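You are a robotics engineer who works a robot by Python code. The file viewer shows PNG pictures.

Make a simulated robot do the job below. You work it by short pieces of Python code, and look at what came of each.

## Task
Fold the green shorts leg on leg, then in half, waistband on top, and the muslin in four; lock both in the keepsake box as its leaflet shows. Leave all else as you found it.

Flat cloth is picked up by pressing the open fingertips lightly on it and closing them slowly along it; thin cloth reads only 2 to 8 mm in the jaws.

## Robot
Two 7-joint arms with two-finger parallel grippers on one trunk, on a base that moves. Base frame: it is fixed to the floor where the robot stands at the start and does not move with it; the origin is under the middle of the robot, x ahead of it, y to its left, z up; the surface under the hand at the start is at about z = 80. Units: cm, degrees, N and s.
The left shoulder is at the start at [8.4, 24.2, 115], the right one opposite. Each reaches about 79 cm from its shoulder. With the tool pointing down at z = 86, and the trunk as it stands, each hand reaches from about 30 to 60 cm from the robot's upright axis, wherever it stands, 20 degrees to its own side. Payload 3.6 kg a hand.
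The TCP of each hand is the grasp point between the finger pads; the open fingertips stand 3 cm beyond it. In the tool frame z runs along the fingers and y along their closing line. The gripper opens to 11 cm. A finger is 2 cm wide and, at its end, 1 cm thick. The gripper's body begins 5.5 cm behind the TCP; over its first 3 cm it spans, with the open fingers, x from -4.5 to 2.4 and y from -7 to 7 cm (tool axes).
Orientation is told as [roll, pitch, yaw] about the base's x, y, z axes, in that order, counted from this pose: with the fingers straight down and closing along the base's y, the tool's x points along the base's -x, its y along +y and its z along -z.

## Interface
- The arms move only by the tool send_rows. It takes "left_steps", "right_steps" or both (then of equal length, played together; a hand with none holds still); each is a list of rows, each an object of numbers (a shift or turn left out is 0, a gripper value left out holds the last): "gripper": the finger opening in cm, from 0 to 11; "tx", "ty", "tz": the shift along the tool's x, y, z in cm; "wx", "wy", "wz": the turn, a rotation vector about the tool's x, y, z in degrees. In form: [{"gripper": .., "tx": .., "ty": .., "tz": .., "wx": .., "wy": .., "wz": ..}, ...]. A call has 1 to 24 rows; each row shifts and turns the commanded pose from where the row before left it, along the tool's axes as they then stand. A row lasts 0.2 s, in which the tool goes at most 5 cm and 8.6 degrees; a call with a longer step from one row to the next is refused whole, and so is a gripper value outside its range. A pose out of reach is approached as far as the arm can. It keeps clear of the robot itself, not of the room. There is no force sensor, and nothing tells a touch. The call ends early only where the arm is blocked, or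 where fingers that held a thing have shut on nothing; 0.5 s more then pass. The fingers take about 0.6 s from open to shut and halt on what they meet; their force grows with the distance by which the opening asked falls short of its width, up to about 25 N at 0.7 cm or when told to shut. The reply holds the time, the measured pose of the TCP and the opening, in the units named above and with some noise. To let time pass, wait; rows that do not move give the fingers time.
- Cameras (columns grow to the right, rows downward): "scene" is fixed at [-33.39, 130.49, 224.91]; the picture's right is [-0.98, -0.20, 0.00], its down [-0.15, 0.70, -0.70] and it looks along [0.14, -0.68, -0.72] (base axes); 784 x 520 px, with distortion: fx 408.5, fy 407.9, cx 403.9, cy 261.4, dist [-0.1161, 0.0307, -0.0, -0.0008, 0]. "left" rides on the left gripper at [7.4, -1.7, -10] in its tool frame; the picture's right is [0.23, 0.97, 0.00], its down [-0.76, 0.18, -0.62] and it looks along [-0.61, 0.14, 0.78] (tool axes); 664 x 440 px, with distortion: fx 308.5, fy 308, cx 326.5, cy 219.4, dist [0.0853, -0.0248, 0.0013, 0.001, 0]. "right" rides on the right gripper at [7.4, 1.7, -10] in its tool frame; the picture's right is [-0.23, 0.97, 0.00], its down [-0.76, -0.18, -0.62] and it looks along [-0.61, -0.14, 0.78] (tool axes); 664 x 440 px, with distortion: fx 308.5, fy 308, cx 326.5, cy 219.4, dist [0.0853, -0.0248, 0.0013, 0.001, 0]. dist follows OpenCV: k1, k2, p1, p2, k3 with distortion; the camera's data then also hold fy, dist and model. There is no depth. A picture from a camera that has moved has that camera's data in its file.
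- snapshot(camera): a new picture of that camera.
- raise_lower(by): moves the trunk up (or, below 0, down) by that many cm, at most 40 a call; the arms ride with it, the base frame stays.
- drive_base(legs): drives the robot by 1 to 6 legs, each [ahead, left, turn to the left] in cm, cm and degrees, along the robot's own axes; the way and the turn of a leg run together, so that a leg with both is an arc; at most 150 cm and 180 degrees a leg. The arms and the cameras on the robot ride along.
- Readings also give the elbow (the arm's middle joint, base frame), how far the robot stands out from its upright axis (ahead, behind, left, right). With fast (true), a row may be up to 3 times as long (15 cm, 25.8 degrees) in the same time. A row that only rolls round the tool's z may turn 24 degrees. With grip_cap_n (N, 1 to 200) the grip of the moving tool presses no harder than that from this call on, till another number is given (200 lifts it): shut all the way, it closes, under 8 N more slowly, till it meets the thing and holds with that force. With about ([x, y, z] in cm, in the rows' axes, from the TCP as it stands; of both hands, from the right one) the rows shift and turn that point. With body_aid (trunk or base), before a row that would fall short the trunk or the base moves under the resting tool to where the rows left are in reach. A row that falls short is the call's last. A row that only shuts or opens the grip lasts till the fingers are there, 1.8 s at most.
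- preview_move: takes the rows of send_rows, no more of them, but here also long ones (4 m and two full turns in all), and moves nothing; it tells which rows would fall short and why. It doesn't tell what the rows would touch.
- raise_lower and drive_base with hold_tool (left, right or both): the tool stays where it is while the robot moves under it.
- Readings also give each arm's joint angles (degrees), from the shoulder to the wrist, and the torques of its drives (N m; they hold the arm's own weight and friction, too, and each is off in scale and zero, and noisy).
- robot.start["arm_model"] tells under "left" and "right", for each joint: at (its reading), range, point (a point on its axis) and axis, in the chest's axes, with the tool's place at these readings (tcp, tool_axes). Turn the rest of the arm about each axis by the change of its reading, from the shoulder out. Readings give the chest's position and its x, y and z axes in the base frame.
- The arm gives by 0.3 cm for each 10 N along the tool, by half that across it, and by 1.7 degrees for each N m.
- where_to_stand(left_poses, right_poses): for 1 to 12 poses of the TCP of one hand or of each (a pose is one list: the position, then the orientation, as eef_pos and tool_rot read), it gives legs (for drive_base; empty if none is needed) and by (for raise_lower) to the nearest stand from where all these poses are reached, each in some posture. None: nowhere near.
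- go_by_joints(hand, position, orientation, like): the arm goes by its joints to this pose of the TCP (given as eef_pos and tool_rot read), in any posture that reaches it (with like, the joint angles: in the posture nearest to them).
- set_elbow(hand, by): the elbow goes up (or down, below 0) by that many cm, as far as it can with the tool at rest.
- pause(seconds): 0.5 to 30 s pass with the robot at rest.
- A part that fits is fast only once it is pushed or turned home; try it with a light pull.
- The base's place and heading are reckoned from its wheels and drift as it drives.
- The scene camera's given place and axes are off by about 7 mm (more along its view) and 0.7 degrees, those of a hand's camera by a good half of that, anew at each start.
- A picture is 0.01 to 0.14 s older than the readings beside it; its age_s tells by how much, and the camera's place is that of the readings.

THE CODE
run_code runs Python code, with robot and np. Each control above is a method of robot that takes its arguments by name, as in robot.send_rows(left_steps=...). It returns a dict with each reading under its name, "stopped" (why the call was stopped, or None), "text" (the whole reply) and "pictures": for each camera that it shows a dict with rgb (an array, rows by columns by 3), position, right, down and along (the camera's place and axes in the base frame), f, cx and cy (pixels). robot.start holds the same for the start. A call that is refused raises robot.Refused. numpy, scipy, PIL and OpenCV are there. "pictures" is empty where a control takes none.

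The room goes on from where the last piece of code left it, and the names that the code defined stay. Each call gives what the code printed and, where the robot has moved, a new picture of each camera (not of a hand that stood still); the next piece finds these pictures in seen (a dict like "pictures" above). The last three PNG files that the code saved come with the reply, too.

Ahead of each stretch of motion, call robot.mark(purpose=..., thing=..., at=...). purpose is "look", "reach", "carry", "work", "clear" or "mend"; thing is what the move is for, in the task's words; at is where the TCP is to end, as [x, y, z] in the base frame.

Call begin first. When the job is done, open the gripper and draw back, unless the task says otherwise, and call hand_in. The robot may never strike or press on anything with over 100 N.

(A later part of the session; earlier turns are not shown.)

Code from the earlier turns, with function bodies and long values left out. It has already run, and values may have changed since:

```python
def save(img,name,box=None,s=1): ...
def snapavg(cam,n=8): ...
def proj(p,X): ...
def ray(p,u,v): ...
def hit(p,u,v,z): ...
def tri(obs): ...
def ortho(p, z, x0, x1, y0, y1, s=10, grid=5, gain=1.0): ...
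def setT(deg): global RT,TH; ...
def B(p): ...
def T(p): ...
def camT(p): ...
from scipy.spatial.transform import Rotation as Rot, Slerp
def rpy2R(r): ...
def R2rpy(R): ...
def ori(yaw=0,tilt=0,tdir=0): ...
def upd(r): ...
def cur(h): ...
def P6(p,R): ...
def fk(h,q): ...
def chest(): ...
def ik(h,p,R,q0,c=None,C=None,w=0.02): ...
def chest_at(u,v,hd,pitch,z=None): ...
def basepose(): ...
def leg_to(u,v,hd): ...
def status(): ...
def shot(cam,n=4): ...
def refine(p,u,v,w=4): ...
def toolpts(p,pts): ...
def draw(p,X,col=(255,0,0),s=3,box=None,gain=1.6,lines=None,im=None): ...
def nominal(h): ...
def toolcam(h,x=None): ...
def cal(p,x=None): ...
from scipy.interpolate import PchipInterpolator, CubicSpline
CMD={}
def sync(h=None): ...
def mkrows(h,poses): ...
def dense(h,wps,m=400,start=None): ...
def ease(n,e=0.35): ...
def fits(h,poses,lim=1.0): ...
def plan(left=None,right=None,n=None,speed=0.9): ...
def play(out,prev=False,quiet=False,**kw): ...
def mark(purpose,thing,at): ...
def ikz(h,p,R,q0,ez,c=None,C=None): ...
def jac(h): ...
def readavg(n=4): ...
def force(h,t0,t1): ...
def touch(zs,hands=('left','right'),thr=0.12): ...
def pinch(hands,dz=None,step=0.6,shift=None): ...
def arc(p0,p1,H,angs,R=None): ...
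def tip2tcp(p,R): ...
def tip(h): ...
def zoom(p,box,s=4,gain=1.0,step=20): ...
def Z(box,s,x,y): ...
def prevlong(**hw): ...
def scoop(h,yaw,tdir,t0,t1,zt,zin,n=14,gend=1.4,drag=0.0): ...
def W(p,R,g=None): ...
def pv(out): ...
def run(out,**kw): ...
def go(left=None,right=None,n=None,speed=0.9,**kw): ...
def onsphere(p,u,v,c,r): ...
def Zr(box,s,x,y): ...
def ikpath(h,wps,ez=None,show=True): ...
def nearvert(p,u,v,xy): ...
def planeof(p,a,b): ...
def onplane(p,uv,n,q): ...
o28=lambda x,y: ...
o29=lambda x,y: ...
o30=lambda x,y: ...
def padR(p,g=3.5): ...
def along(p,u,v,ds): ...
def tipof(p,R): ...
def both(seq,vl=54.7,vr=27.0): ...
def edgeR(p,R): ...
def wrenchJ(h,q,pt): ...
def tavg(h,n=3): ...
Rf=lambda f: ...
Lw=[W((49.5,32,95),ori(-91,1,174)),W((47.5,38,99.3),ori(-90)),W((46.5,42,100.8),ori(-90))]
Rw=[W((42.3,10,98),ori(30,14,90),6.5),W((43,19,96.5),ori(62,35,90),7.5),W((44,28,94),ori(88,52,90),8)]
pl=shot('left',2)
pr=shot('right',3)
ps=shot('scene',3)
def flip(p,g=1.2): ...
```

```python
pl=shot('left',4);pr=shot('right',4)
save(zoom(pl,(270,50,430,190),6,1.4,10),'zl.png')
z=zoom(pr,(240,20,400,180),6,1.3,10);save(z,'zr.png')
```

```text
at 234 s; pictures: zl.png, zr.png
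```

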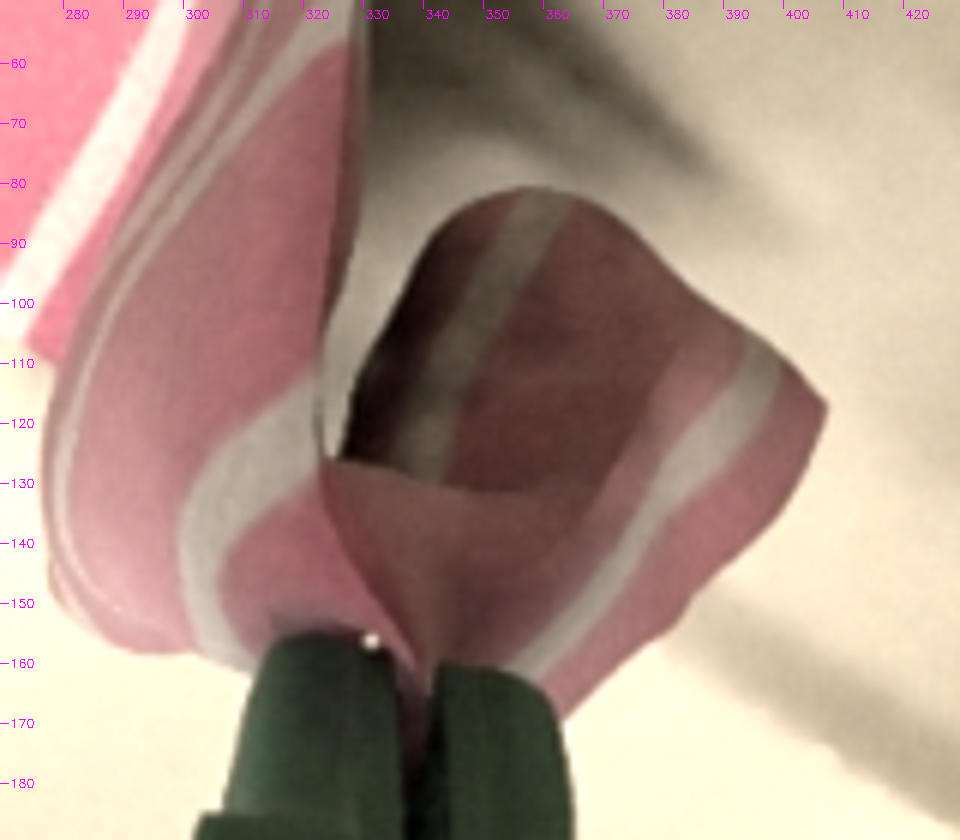

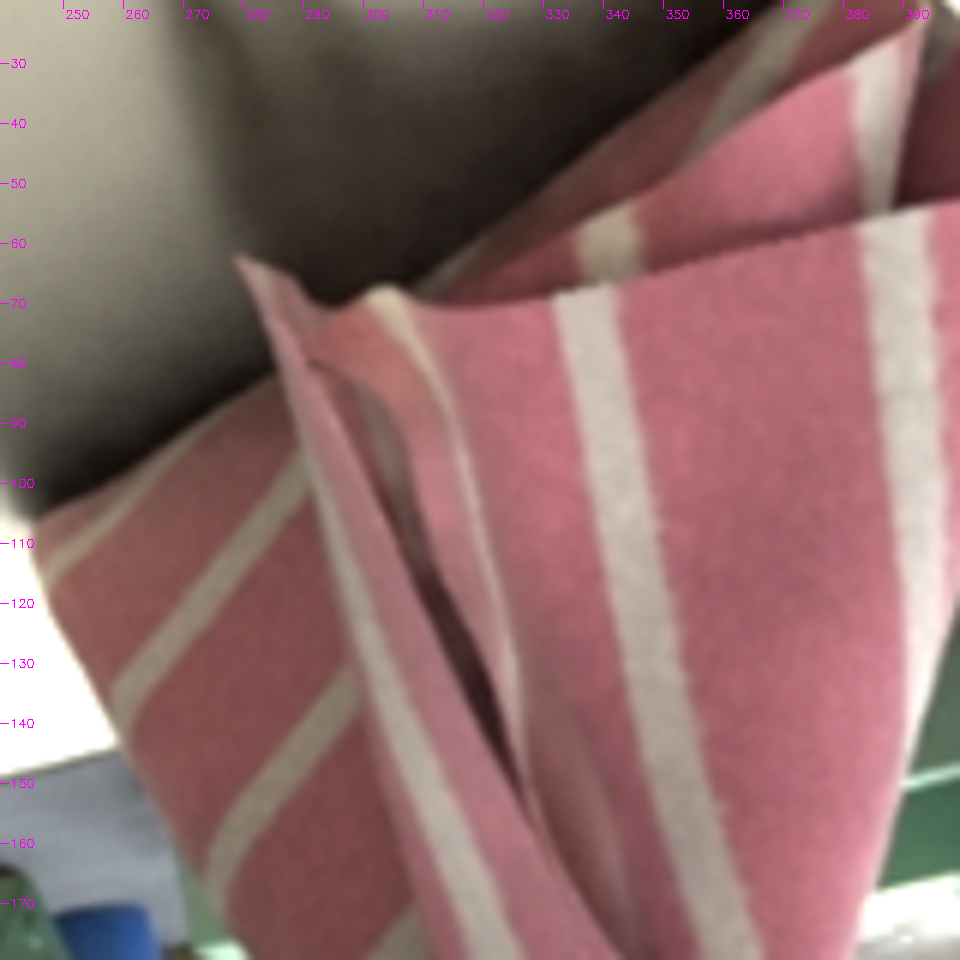

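```python
L,Rr=cal(pl),cal(pr)
print('bottom-layer corner',tri([(L,407.5,117),(Rr,278.5,62)]))
print('stripe1 end',tri([(L,397,106),(Rr,283,63.5)]))
for uv in [(288,80),(303,67.5),(337,68),(389,55),(421,50)]:
    for v in (35,37,39):
        d=ray(Rr,*uv);t=(v-Rr['position'][1])/d[1];X=Rr['position']+t*d
        print(uv,v,np.round(X,1),np.round(proj(L,X)))
print('bottom stripe2 end',tri([(L,361,80.5),(Rr,341,54)]))
```

```text
bottom-layer corner (array([46.63983302, 32.95882444, 85.97122433]), [array([ 0.2, -0.1]), array([ 0.3, -0. ])])
stripe1 end (array([46.70411068, 34.22204106, 85.45170181]), [array([-0.5,  0.4]), array([-0.8,  0.1])])
(288, 80) 35 [46.7 35.  86.2] [391. 104.]
(288, 80) 37 [47.1 37.  85.2] [375.  84.]
(288, 80) 39 [47.5 39.  84.3] [359.  62.]
(303, 67.5) 35 [45.5 35.  85.7] [381. 114.]
(303, 67.5) 37 [45.8 37.  84.7] [365.  95.]
(303, 67.5) 39 [46.1 39.  83.7] [348.  76.]
(337, 68) 35 [43.3 35.  86.4] [367. 137.]
(337, 68) 37 [43.4 37.  85.5] [349. 121.]
(337, 68) 39 [43.4 39.  84.5] [332. 104.]
(389, 55) 35 [39.9 35.  86.6] [345. 165.]
(389, 55) 37 [39.6 37.  85.7] [327. 152.]
(389, 55) 39 [39.4 39.  84.8] [309. 140.]
(421, 50) 35 [37.9 35.  86.9] [334. 181.]
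(421, 50) 37 [37.5 37.  86. ] [315. 170.]
(421, 50) 39 [37.1 39.  85.1] [297. 159.]
bottom stripe2 end (array([44.61865213, 37.91870899, 83.78864616]), [array([-12.5,  16.6]), array([-23. ,   2.6])])
at 234 s; pictures: none, as the robot has not moved
```

```python
Rc=ori(90,46,90)
ikpath('right',[W((46,32,91.3),Rc),W((46,37.6,85.9),Rc)])
mark('reach','muslin',tip2tcp((46,37.6,85.9),Rc))
go(right=[W((45.3,30,93),ori(89,48,90),6),W((46,32,91.3),Rc,4.8)],n=4)
status()
pl=shot('left',3);pr=shot('right',3)
save(flip(pr),'rf.png',None,2)
save(zoom(pl,(270,20,570,240),4,1.4,20),'zl.png')
```

```text
right [46. 30. 93.] [ 96.  52. -83. 121. 122. -60. -12.] 0.0 elb [ 33.  -9. 105.] wr [ 46.  16. 107.]
right [46. 35. 88.] [ 90.  42. -86. 117. 107. -53.  -7.] 0.0 elb [ 36.  -5. 102.] wr [ 46.  22. 101.]
rows 4 err {'right': [0.13, 0.04, -0.08]} w {'right': 4.79}
left [ 45.03  40.02 103.68] [-1.000e-01 -1.000e-01 -1.598e+02] w 0.2 q [115, 16, -75, 101, 154, -134, -22] elb [ 42.  67. 114.]
right [46.13 29.88 93.3 ] [  0.4 -45.9  89.9] w 4.79 q [97, 52, -83, 120, 123, -60, -13] elb [ 33.  -9. 105.]
t 235.6 base [ 0.56 37.71 -0.2 ] chest [  9.5  37.6 108.5] pitch 14.7 [-19.8, 56.5] stopped: None
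at 236 s; pictures: scene, right, rf.png, zl.png
```

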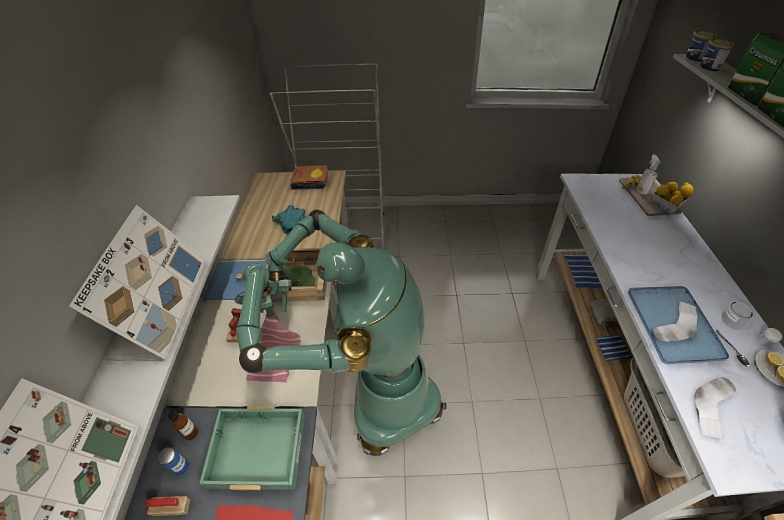

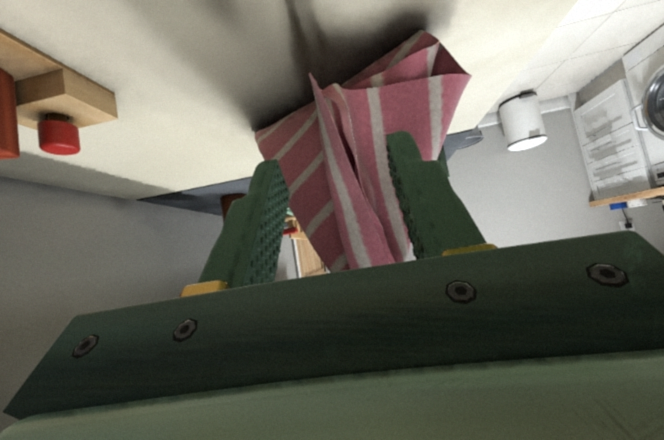

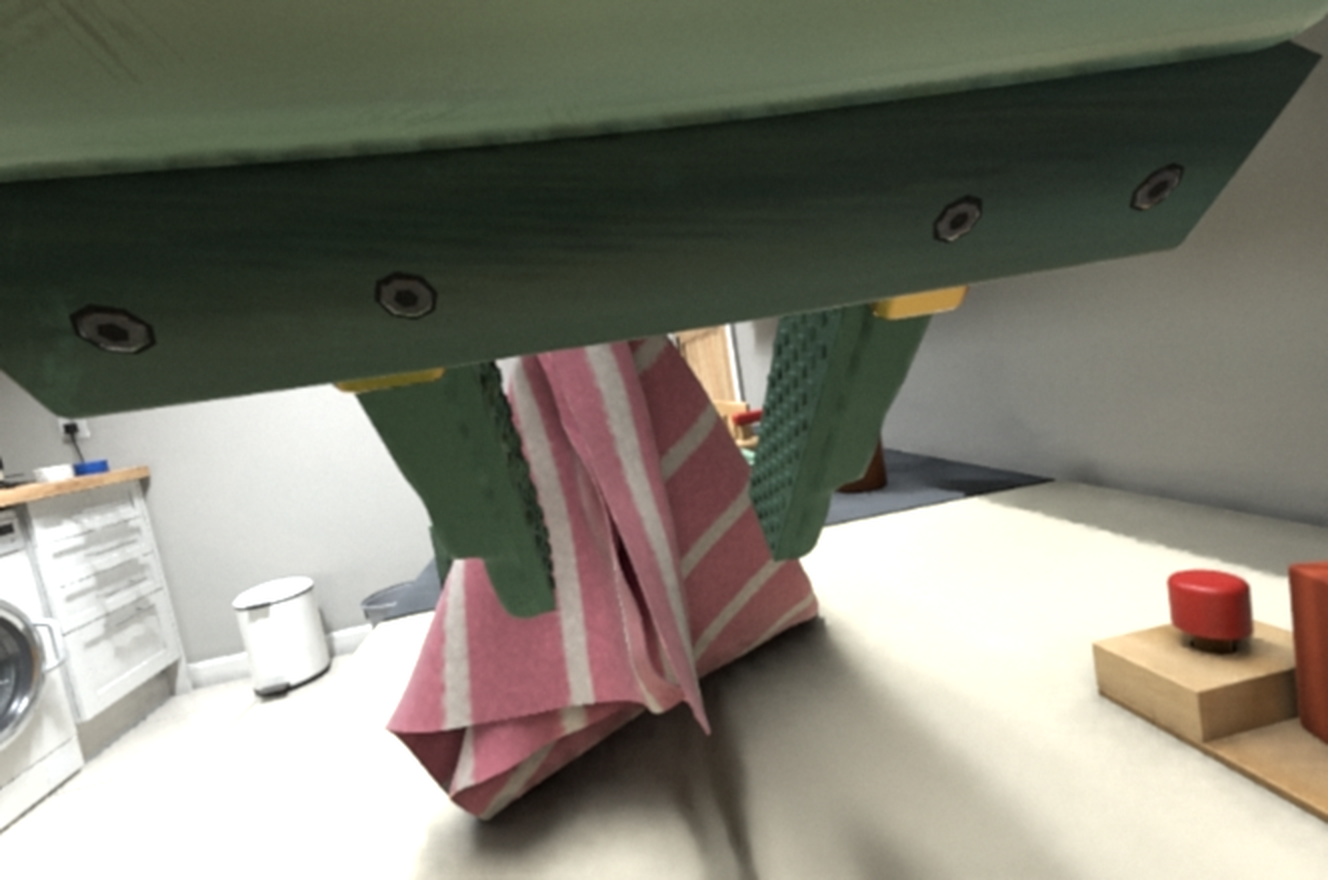

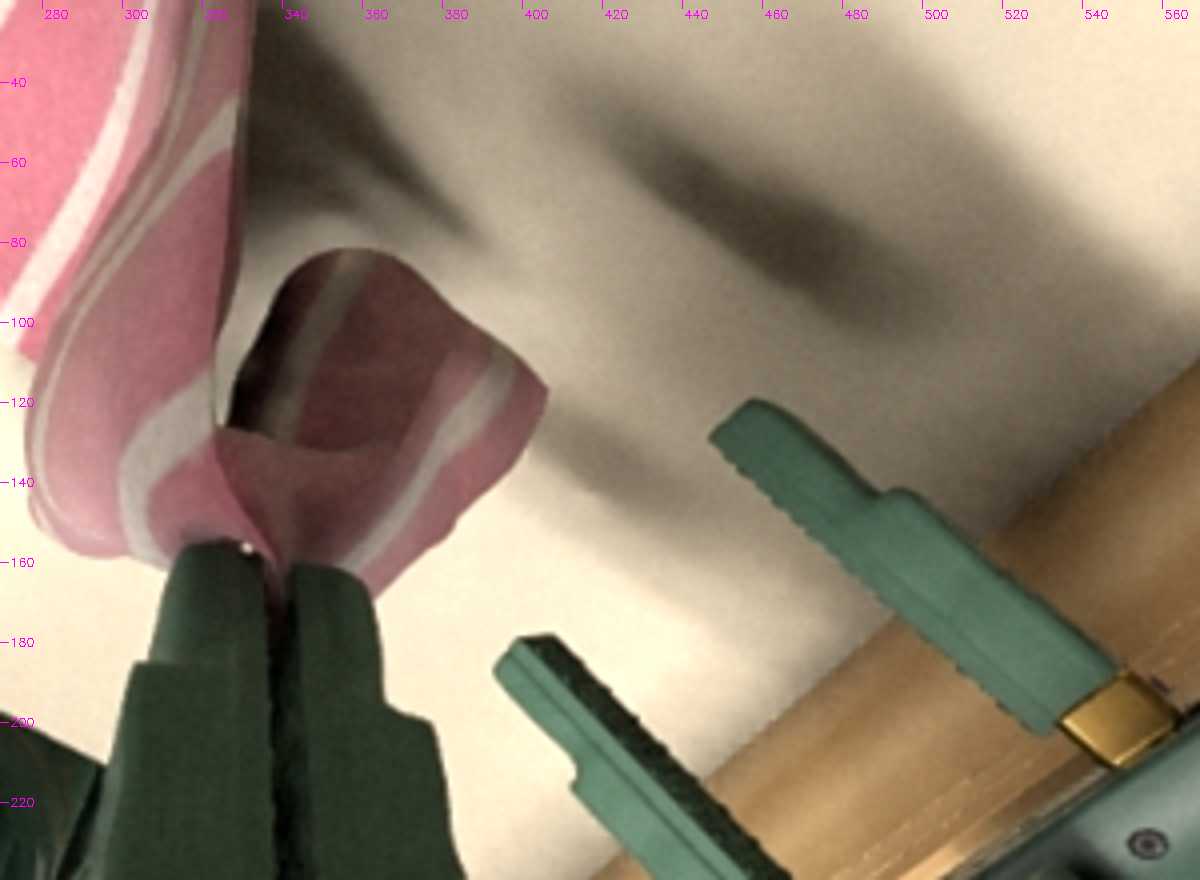

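```python
R2=cal(pr)
print(tri([(Rr,278.5,62),(R2,309.5,72)]), tri([(Rr,303,67.5),(R2,335,83.5)]), tri([(Rr,337,68),(R2,373,87.5)]),tri([(Rr,389,55),(R2,435.5,75.5)]))
go(right=[W((46,35,88.7),Rc,4.8),W((45.9,37.6,85.9),Rc,4.8)],n=5)
pl=shot('left',3);pr=shot('right',3)
save(flip(pr),'rf.png',None,2)
save(zoom(pl,(270,20,570,240),4,1.4,20),'zl.png')
```

```text
(array([46.60206228, 32.81691336, 86.08207477]), [array([0.5, 0.5]), array([-0.6, -0.6])]) (array([45.5563903 , 35.41344257, 85.52855548]), [array([0.4, 0.5]), array([-0.4, -0.6])]) (array([43.35325112, 37.23287579, 85.3841478 ]), [array([0.3, 0.5]), array([-0.3, -0.6])]) (array([39.52680035, 37.72923477, 85.38985312]), [array([0.2, 0.6]), array([-0.2, -0.7])])
rows 5 err {'right': [0.05, 0.08, -0.08]} w {'right': 4.79}
at 238 s; pictures: scene, right, rf.png, zl.png
```

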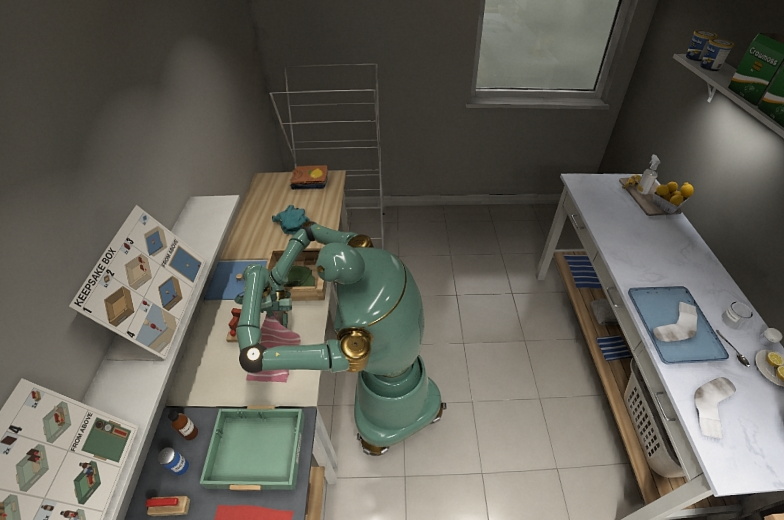

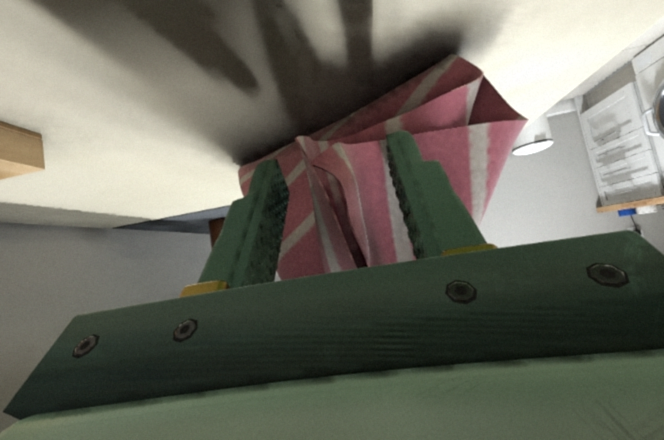

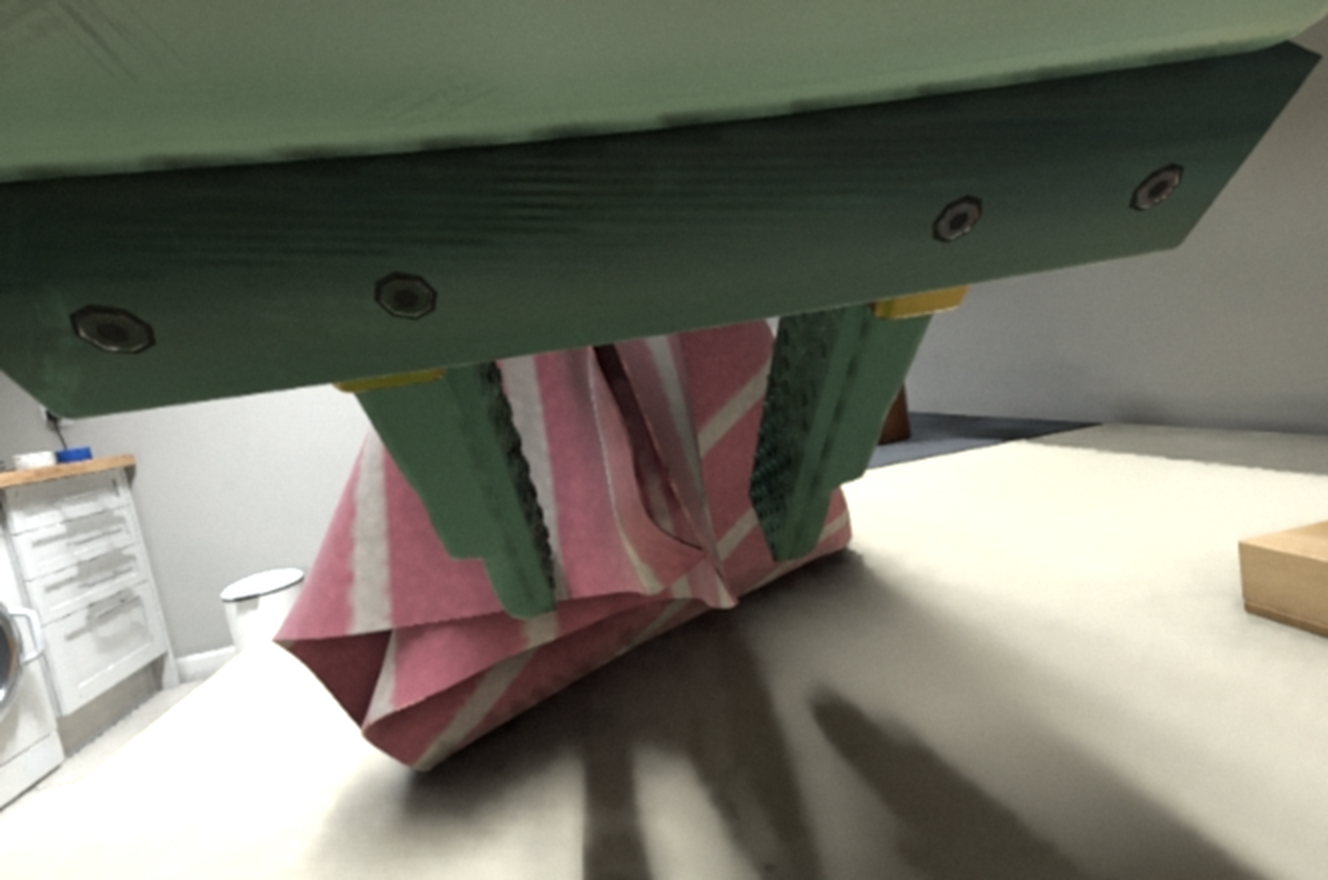

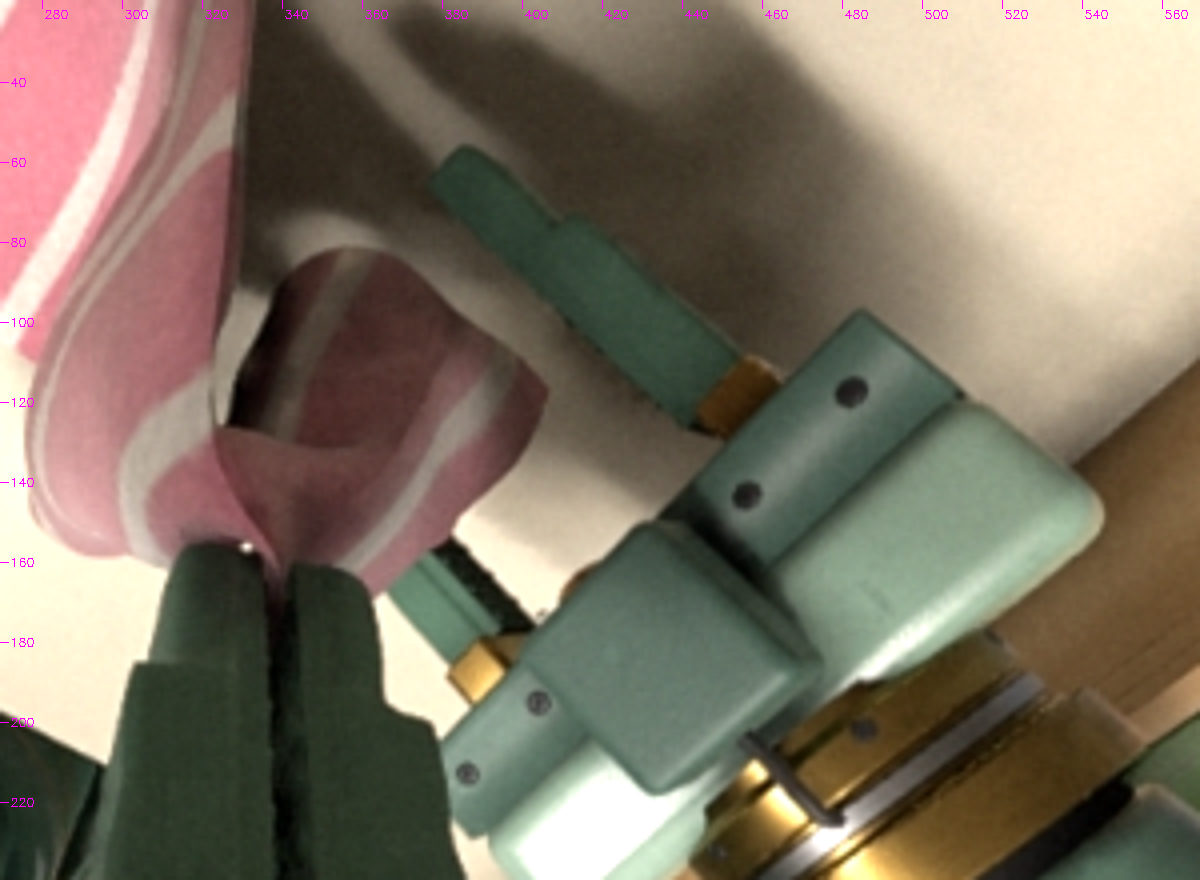

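```python
o={'right':[W((45.9,37.5,85.95),Rc,g) for g in (3.6,2.4,1.3,0,0)]}
play(o)
pl=shot('left',3);pr=shot('right',3)
save(flip(pr),'rf.png',None,2)
save(zoom(pl,(270,20,570,240),4,1.4,20),'zl.png')
```

```text
rows 5 err {'right': [0.09, 0.02, -0.14]} w {'right': 0.22}
at 240 s; pictures: scene, right, rf.png, zl.png
```

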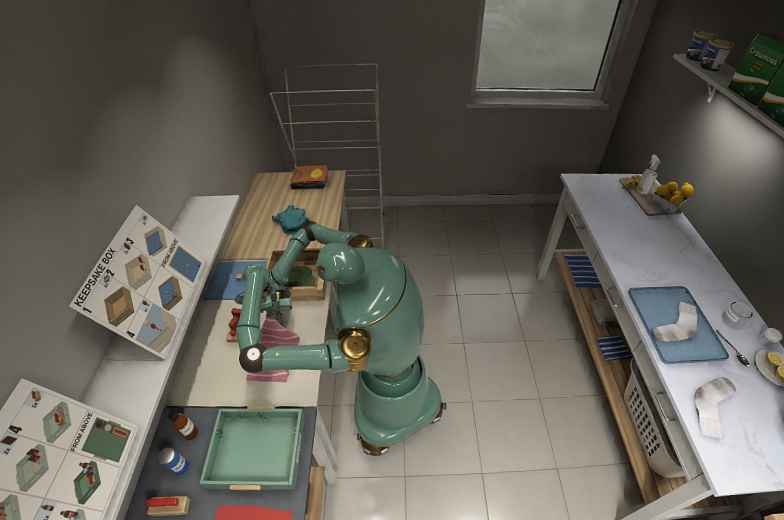

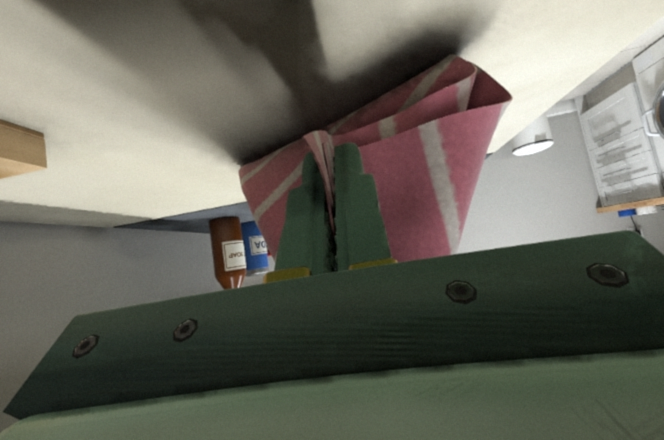

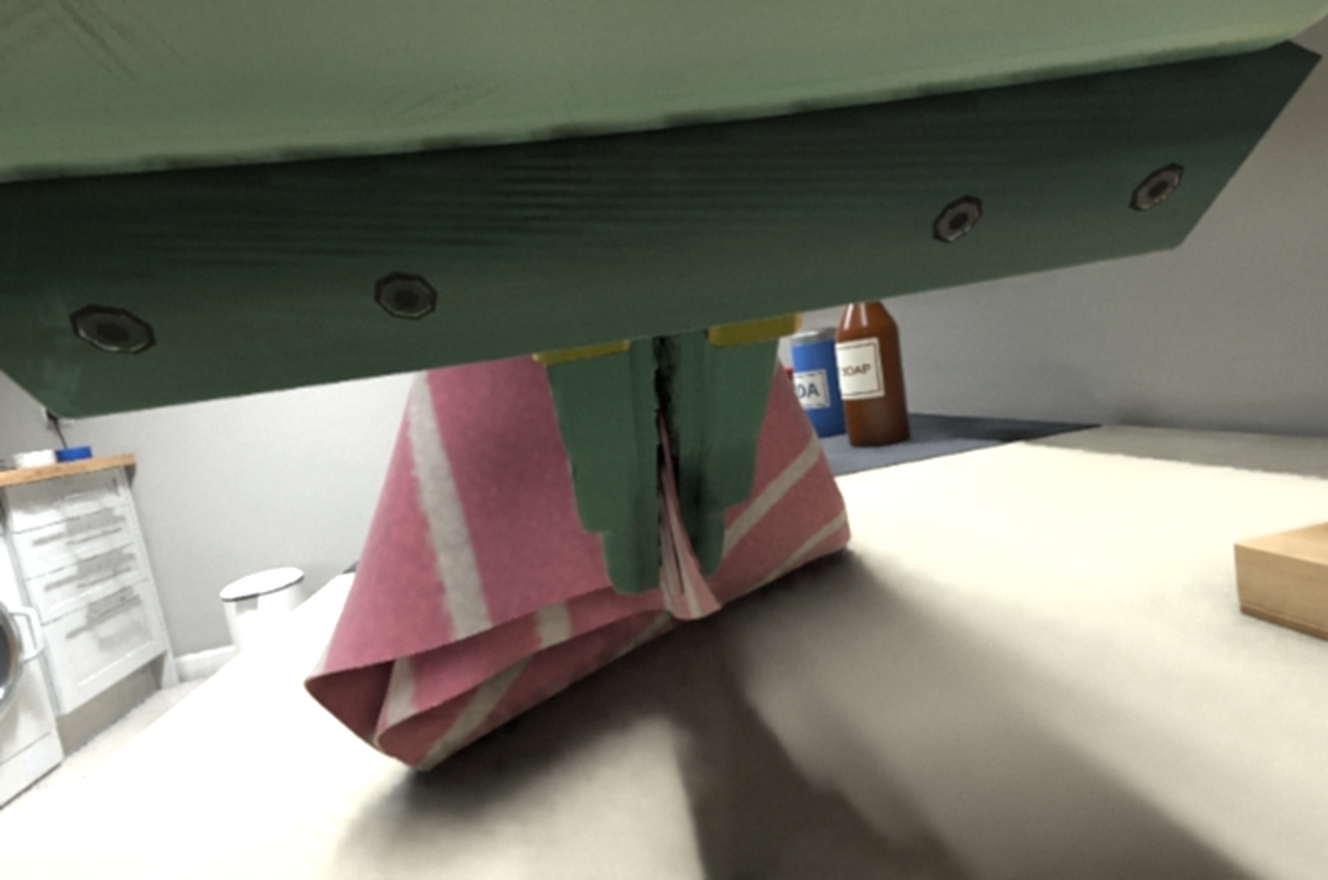

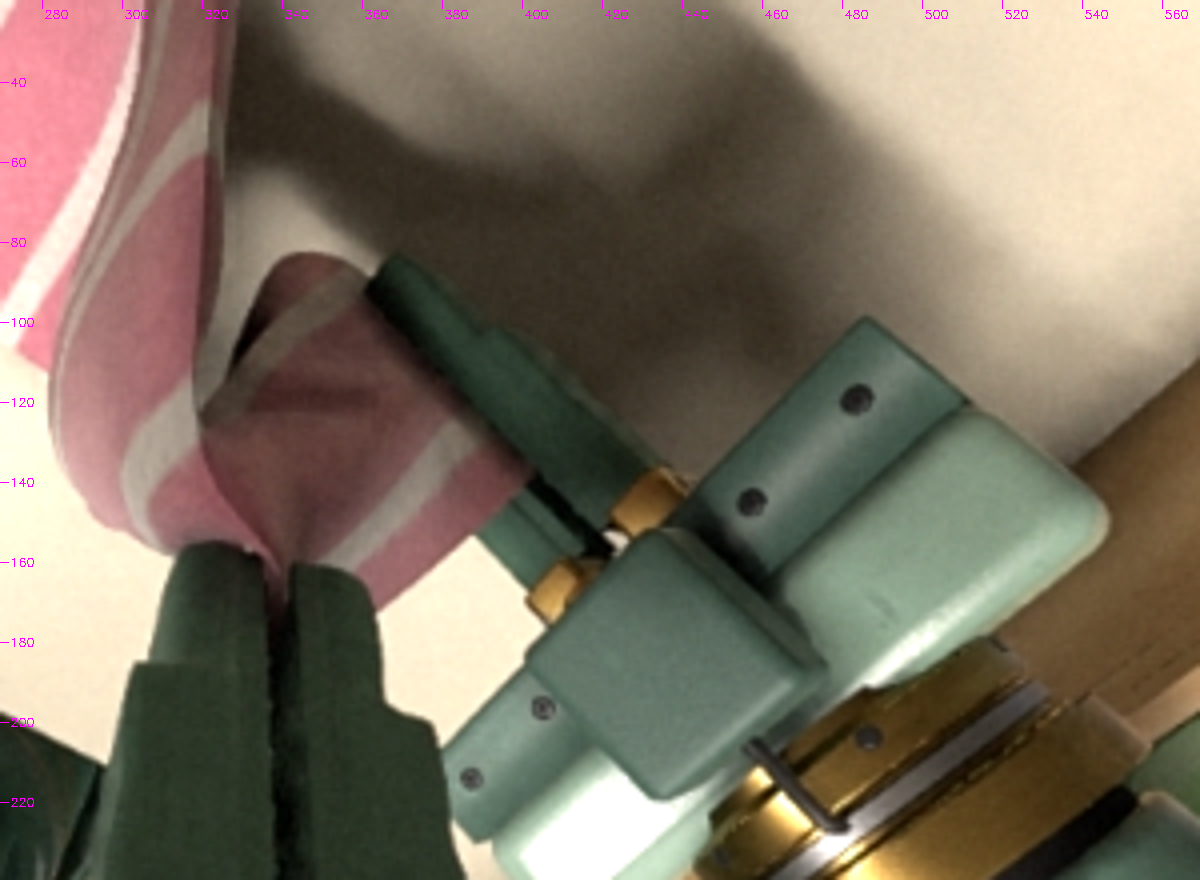

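```python
def gpts(p,R):
    P=[]
    for x in(-4.5,-1,2.4):
        for y in(-7,-3.5,0,3.5,7):
            for z in(-5.5,-8.5): P.append((x if abs(y)<3 or x>-2 else -2.4,y,z))
    for z in(3,0,-3): P+=[(1,1,z),(-1,1,z),(1,-1,z),(-1,-1,z)]
    for z in(-11,-15,-19):
        for a in range(0,360,45): P.append((4.5*np.cos(np.radians(a)),4.5*np.sin(np.radians(a)),z))
    for d in((0,0,0),(2,0,-2),(0,0,-4),(2,2,-2),(2,-2,-2)): P.append(np.array((7.4,0,-10))+d)
    return p+np.array(P,float)@R.T
from scipy.spatial.distance import cdist
def chk(o):
    for l,r in zip(o['left'],o['right']):
        E=r[0]+r[1]@np.array([-1,0,-1.5]);Lp=l[0]+l[1]@np.array([-1.7,0,3])
        A,Bb=gpts(l[0],l[1]),gpts(r[0],r[1]);box=Bb[Bb[:,1]<18]
        print(np.round(tipof(l[0],l[1]),1),np.round(tipof(r[0],r[1]),1),'edge %.1f'%np.linalg.norm(E-Lp),'gap %.1f'%cdist(A,Bb).min(),'overbox %.1f'%(box[:,2].min() if len(box) else 99))
Lw=[W((49,39,100.3),ori(-170)),W((53,35,97),ori(-180,5,-90)),W((54.6,28,93),ori(-180,10,-90)),W((54.8,22,90.5),ori(-180,14,-90))]
Rw=[W((43.5,36.5,88.3),ori(62,40,90)),W((41.8,34,90.5),ori(28,32,90)),W((41.3,30,90),ori(3,25,90)),W((41.3,25,88.5),ori(0,25,90))]
o=plan(left=Lw,right=Rw);chk(o);print(pv(o))
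```

```text
[ 45.8  39.9 100.8] [45.5 37.4 86.3] edge 11.5 gap 6.7 overbox 99.0
[ 46.8  39.8 100.7] [45.  37.3 86.8] edge 10.9 gap 6.2 overbox 99.0
[ 47.8  39.4 100.5] [44.5 37.1 87.2] edge 10.4 gap 5.8 overbox 99.0
[ 48.9  39.  100.3] [44.  36.8 87.7] edge 10.0 gap 5.5 overbox 99.0
[50.2 38.3 99.8] [43.6 36.5 88.2] edge 9.5 gap 5.4 overbox 99.0
[51.5 37.1 98.7] [43.2 36.2 88.8] edge 9.0 gap 5.4 overbox 99.0
[52.6 35.7 97.5] [42.7 35.8 89.4] edge 8.8 gap 5.2 overbox 99.0
[53.3 34.2 96.5] [42.4 35.2 90. ] edge 8.9 gap 5.5 overbox 99.0
[53.8 32.6 95.4] [42.  34.6 90.4] edge 9.3 gap 5.5 overbox 99.0
[54.2 30.8 94.4] [41.8 34.  90.5] edge 9.9 gap 4.8 overbox 99.0
[54.5 29.1 93.5] [41.6 33.2 90.4] edge 10.6 gap 4.6 overbox 99.0
[54.6 27.4 92.7] [41.5 32.4 90.3] edge 11.1 gap 4.5 overbox 99.0
[54.7 25.9 92. ] [41.4 31.4 90.2] edge 11.5 gap 4.5 overbox 107.9
[54.8 24.4 91.4] [41.3 30.1 90. ] edge 11.7 gap 4.6 overbox 108.0
[54.8 23.1 90.9] [41.3 27.9 89.4] edge 11.5 gap 5.0 overbox 94.1
[54.8 22.  90.5] [41.3 25.  88.5] edge 11.1 gap 5.8 overbox 93.2
True
at 240 s; pictures: scene
```

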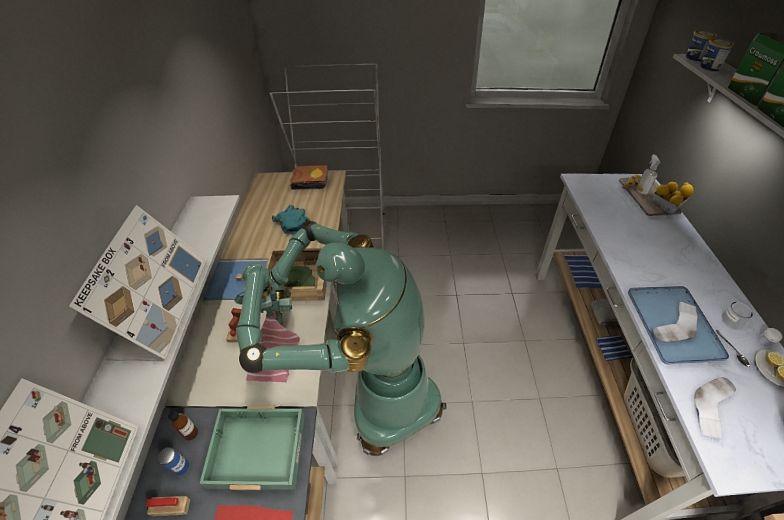

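```python
def plan2(Lw,Rw,speed=0.9,n=None):
    S={}
    for h,wps in(('left',Lw),('right',Rw)):
        p0,R0,g0=CMD[h];Ps=[p0];Rs=[R0];Gs=[g0]
        for w in wps: Ps.append(np.array(w[0],float));Rs.append(w[1]);Gs.append(w[2] if w[2] is not None else Gs[-1])
        d=[max(np.linalg.norm(Ps[i+1]-Ps[i])/5,np.degrees(Rot.from_matrix(Rs[i].T@Rs[i+1]).magnitude())/8.6,1e-3) for i in range(len(wps))]
        S[h]=(Ps,Rs,Gs,np.array(d))
    k=np.r_[0,np.cumsum(np.maximum(S['left'][3],S['right'][3]))];L=k[-1];k=k/L
    nn=n or max(2,int(np.ceil(L/speed)))
    while True:
        out={}
        for h,(Ps,Rs,Gs,d) in S.items():
            fp=PchipInterpolator(k,np.array(Ps));fr=Slerp(k,Rot.from_matrix(np.array(Rs)))
            out[h]=[(fp(s),fr(float(np.clip(s,0,1))).as_matrix(),float(np.interp(s,k,Gs))) for s in ease(nn)]
        if all(fits(h,out[h],1.0 if n else speed) for h in out): return out
        nn+=1
Lw=[W((49,39,100.3),ori(-170)),W((53,35,97),ori(-180,5,-90)),W((54.6,28,93),ori(-180,10,-90)),W((54.8,22,90.5),ori(-180,14,-90))]
Rw=[W((43.3,36.5,88),ori(62,40,90)),W((41.5,34,89.8),ori(28,32,90)),W((41.3,30,90),ori(5,25,90)),W((41.3,25,88.5),ori(0,25,90))]
o=plan2(Lw,Rw,speed=0.75);chk(o)
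mark('work','muslin',Rw[-1][0])
run(o);status()
pl=shot('left',3);pr=shot('right',3);ps=shot('scene',4)
save(zoom(ps,(230,290,320,400),8,1.3),'zs.png')
```

```text
[ 45.5  40.  100.8] [45.5 37.4 86.2] edge 11.7 gap 6.9 overbox 99.0
[ 46.1  39.9 100.8] [45.1 37.3 86.6] edge 11.3 gap 6.5 overbox 99.0
[ 46.8  39.8 100.7] [44.7 37.2 86.9] edge 10.8 gap 6.1 overbox 99.0
[ 47.5  39.6 100.6] [44.2 37.  87.2] edge 10.5 gap 5.9 overbox 99.0
[ 48.2  39.3 100.5] [43.8 36.8 87.6] edge 10.2 gap 5.7 overbox 99.0
[ 48.9  39.  100.3] [43.3 36.5 88. ] edge 10.1 gap 5.7 overbox 99.0
[ 49.7  38.6 100.1] [43.  36.2 88.3] edge 9.9 gap 5.7 overbox 99.0
[50.4 38.1 99.6] [42.6 35.9 88.7] edge 9.8 gap 5.9 overbox 99.0
[51.2 37.5 99.1] [42.2 35.5 89.1] edge 9.7 gap 5.8 overbox 99.0
[51.9 36.7 98.4] [41.9 35.  89.4] edge 9.7 gap 5.7 overbox 99.0
[52.6 35.8 97.6] [41.6 34.5 89.7] edge 9.8 gap 5.7 overbox 99.0
[53.1 34.8 96.9] [41.5 33.9 89.8] edge 9.9 gap 5.8 overbox 99.0
[53.6 33.6 96. ] [41.4 33.2 89.9] edge 10.0 gap 6.1 overbox 99.0
[54.  32.  95.1] [41.4 32.4 90. ] edge 10.2 gap 6.2 overbox 99.0
[54.3 30.3 94.2] [41.3 31.4 90. ] edge 10.4 gap 6.4 overbox 107.7
[54.6 28.5 93.3] [41.3 30.3 90. ] edge 10.6 gap 6.0 overbox 108.0
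[54.7 26.5 92.3] [41.3 28.9 89.8] edge 10.8 gap 5.8 overbox 97.2
[54.8 24.2 91.4] [41.3 27.  89.2] edge 11.0 gap 5.8 overbox 93.9
[54.8 22.  90.5] [41.3 25.  88.5] edge 11.1 gap 5.8 overbox 93.2
rows 19 err {'left': [-0.22, -0.05, -0.18], 'right': [0.28, 0.01, -0.13]} w {'left': 0.2, 'right': 0.22}
left [54.58 22.67 93.23] [ 13.7  -0.4 179.7] w 0.2 q [91, -16, -57, 57, 106, -124, -72] elb [ 40.  50. 103.]
right [41.58 23.75 91.09] [24.9  0.3 -0.1] w 0.22 q [120, 56, -106, 131, 121, -68, 90] elb [ 31. -11. 112.]
t 243.9 base [ 0.56 37.71 -0.2 ] chest [  9.5  37.6 108.4] pitch 14.8 [-19.8, 56.5] stopped: None
at 244 s; pictures: scene, right, left, zs.png
```

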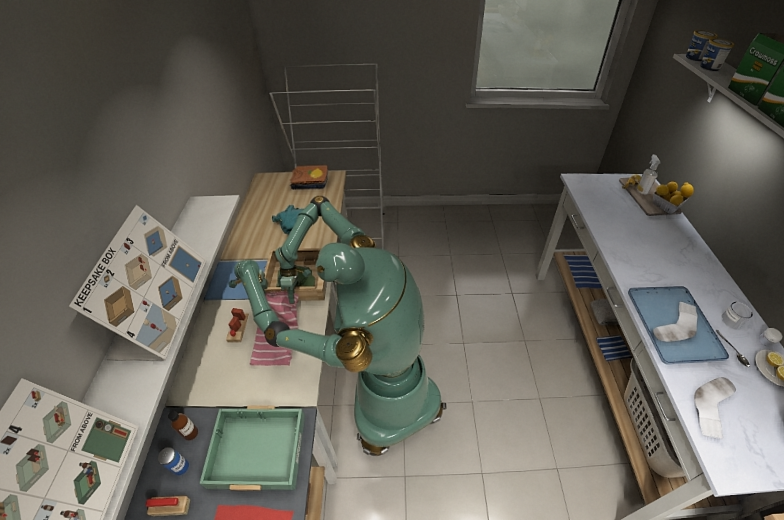

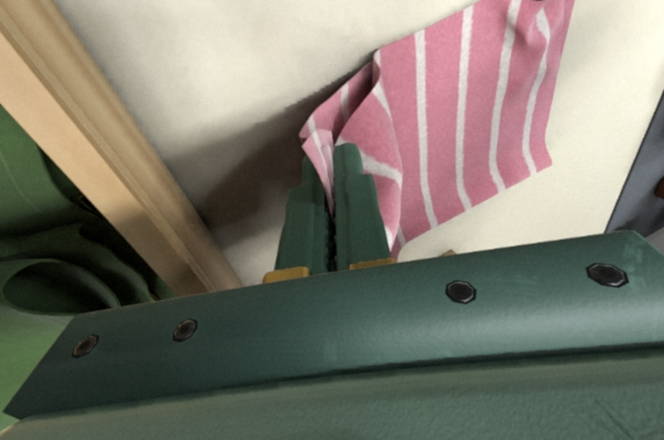

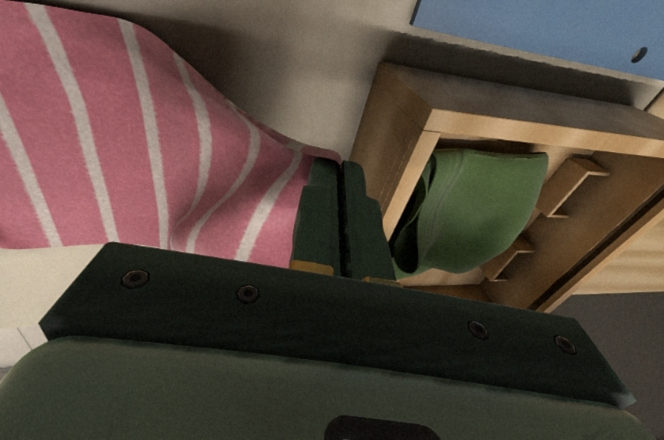

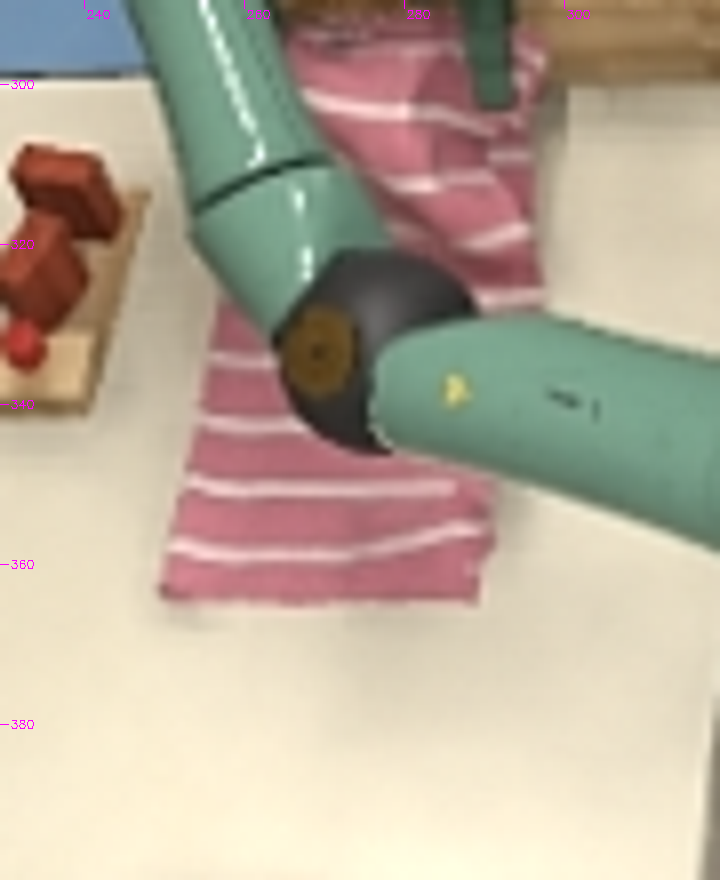

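```python
a=ortho(cal(pr),80.5,33,62,20,60,16,5,1.1);b=ortho(ps,80.5,33,62,20,60,16,5,1.1);c=ortho(cal(pl),80.5,33,62,20,60,16,5,1.2)
save(np.vstack([np.hstack([a,b]),np.hstack([c,c*0])]),'o.png')
save(zoom(pr,(440,0,620,190),5,1.1,20),'zr.png')
print(hit(cal(pl),640,55,80.9))
```

```text
[61.69768188 -3.94094912 80.9       ]
at 244 s; pictures: o.png, zr.png
```

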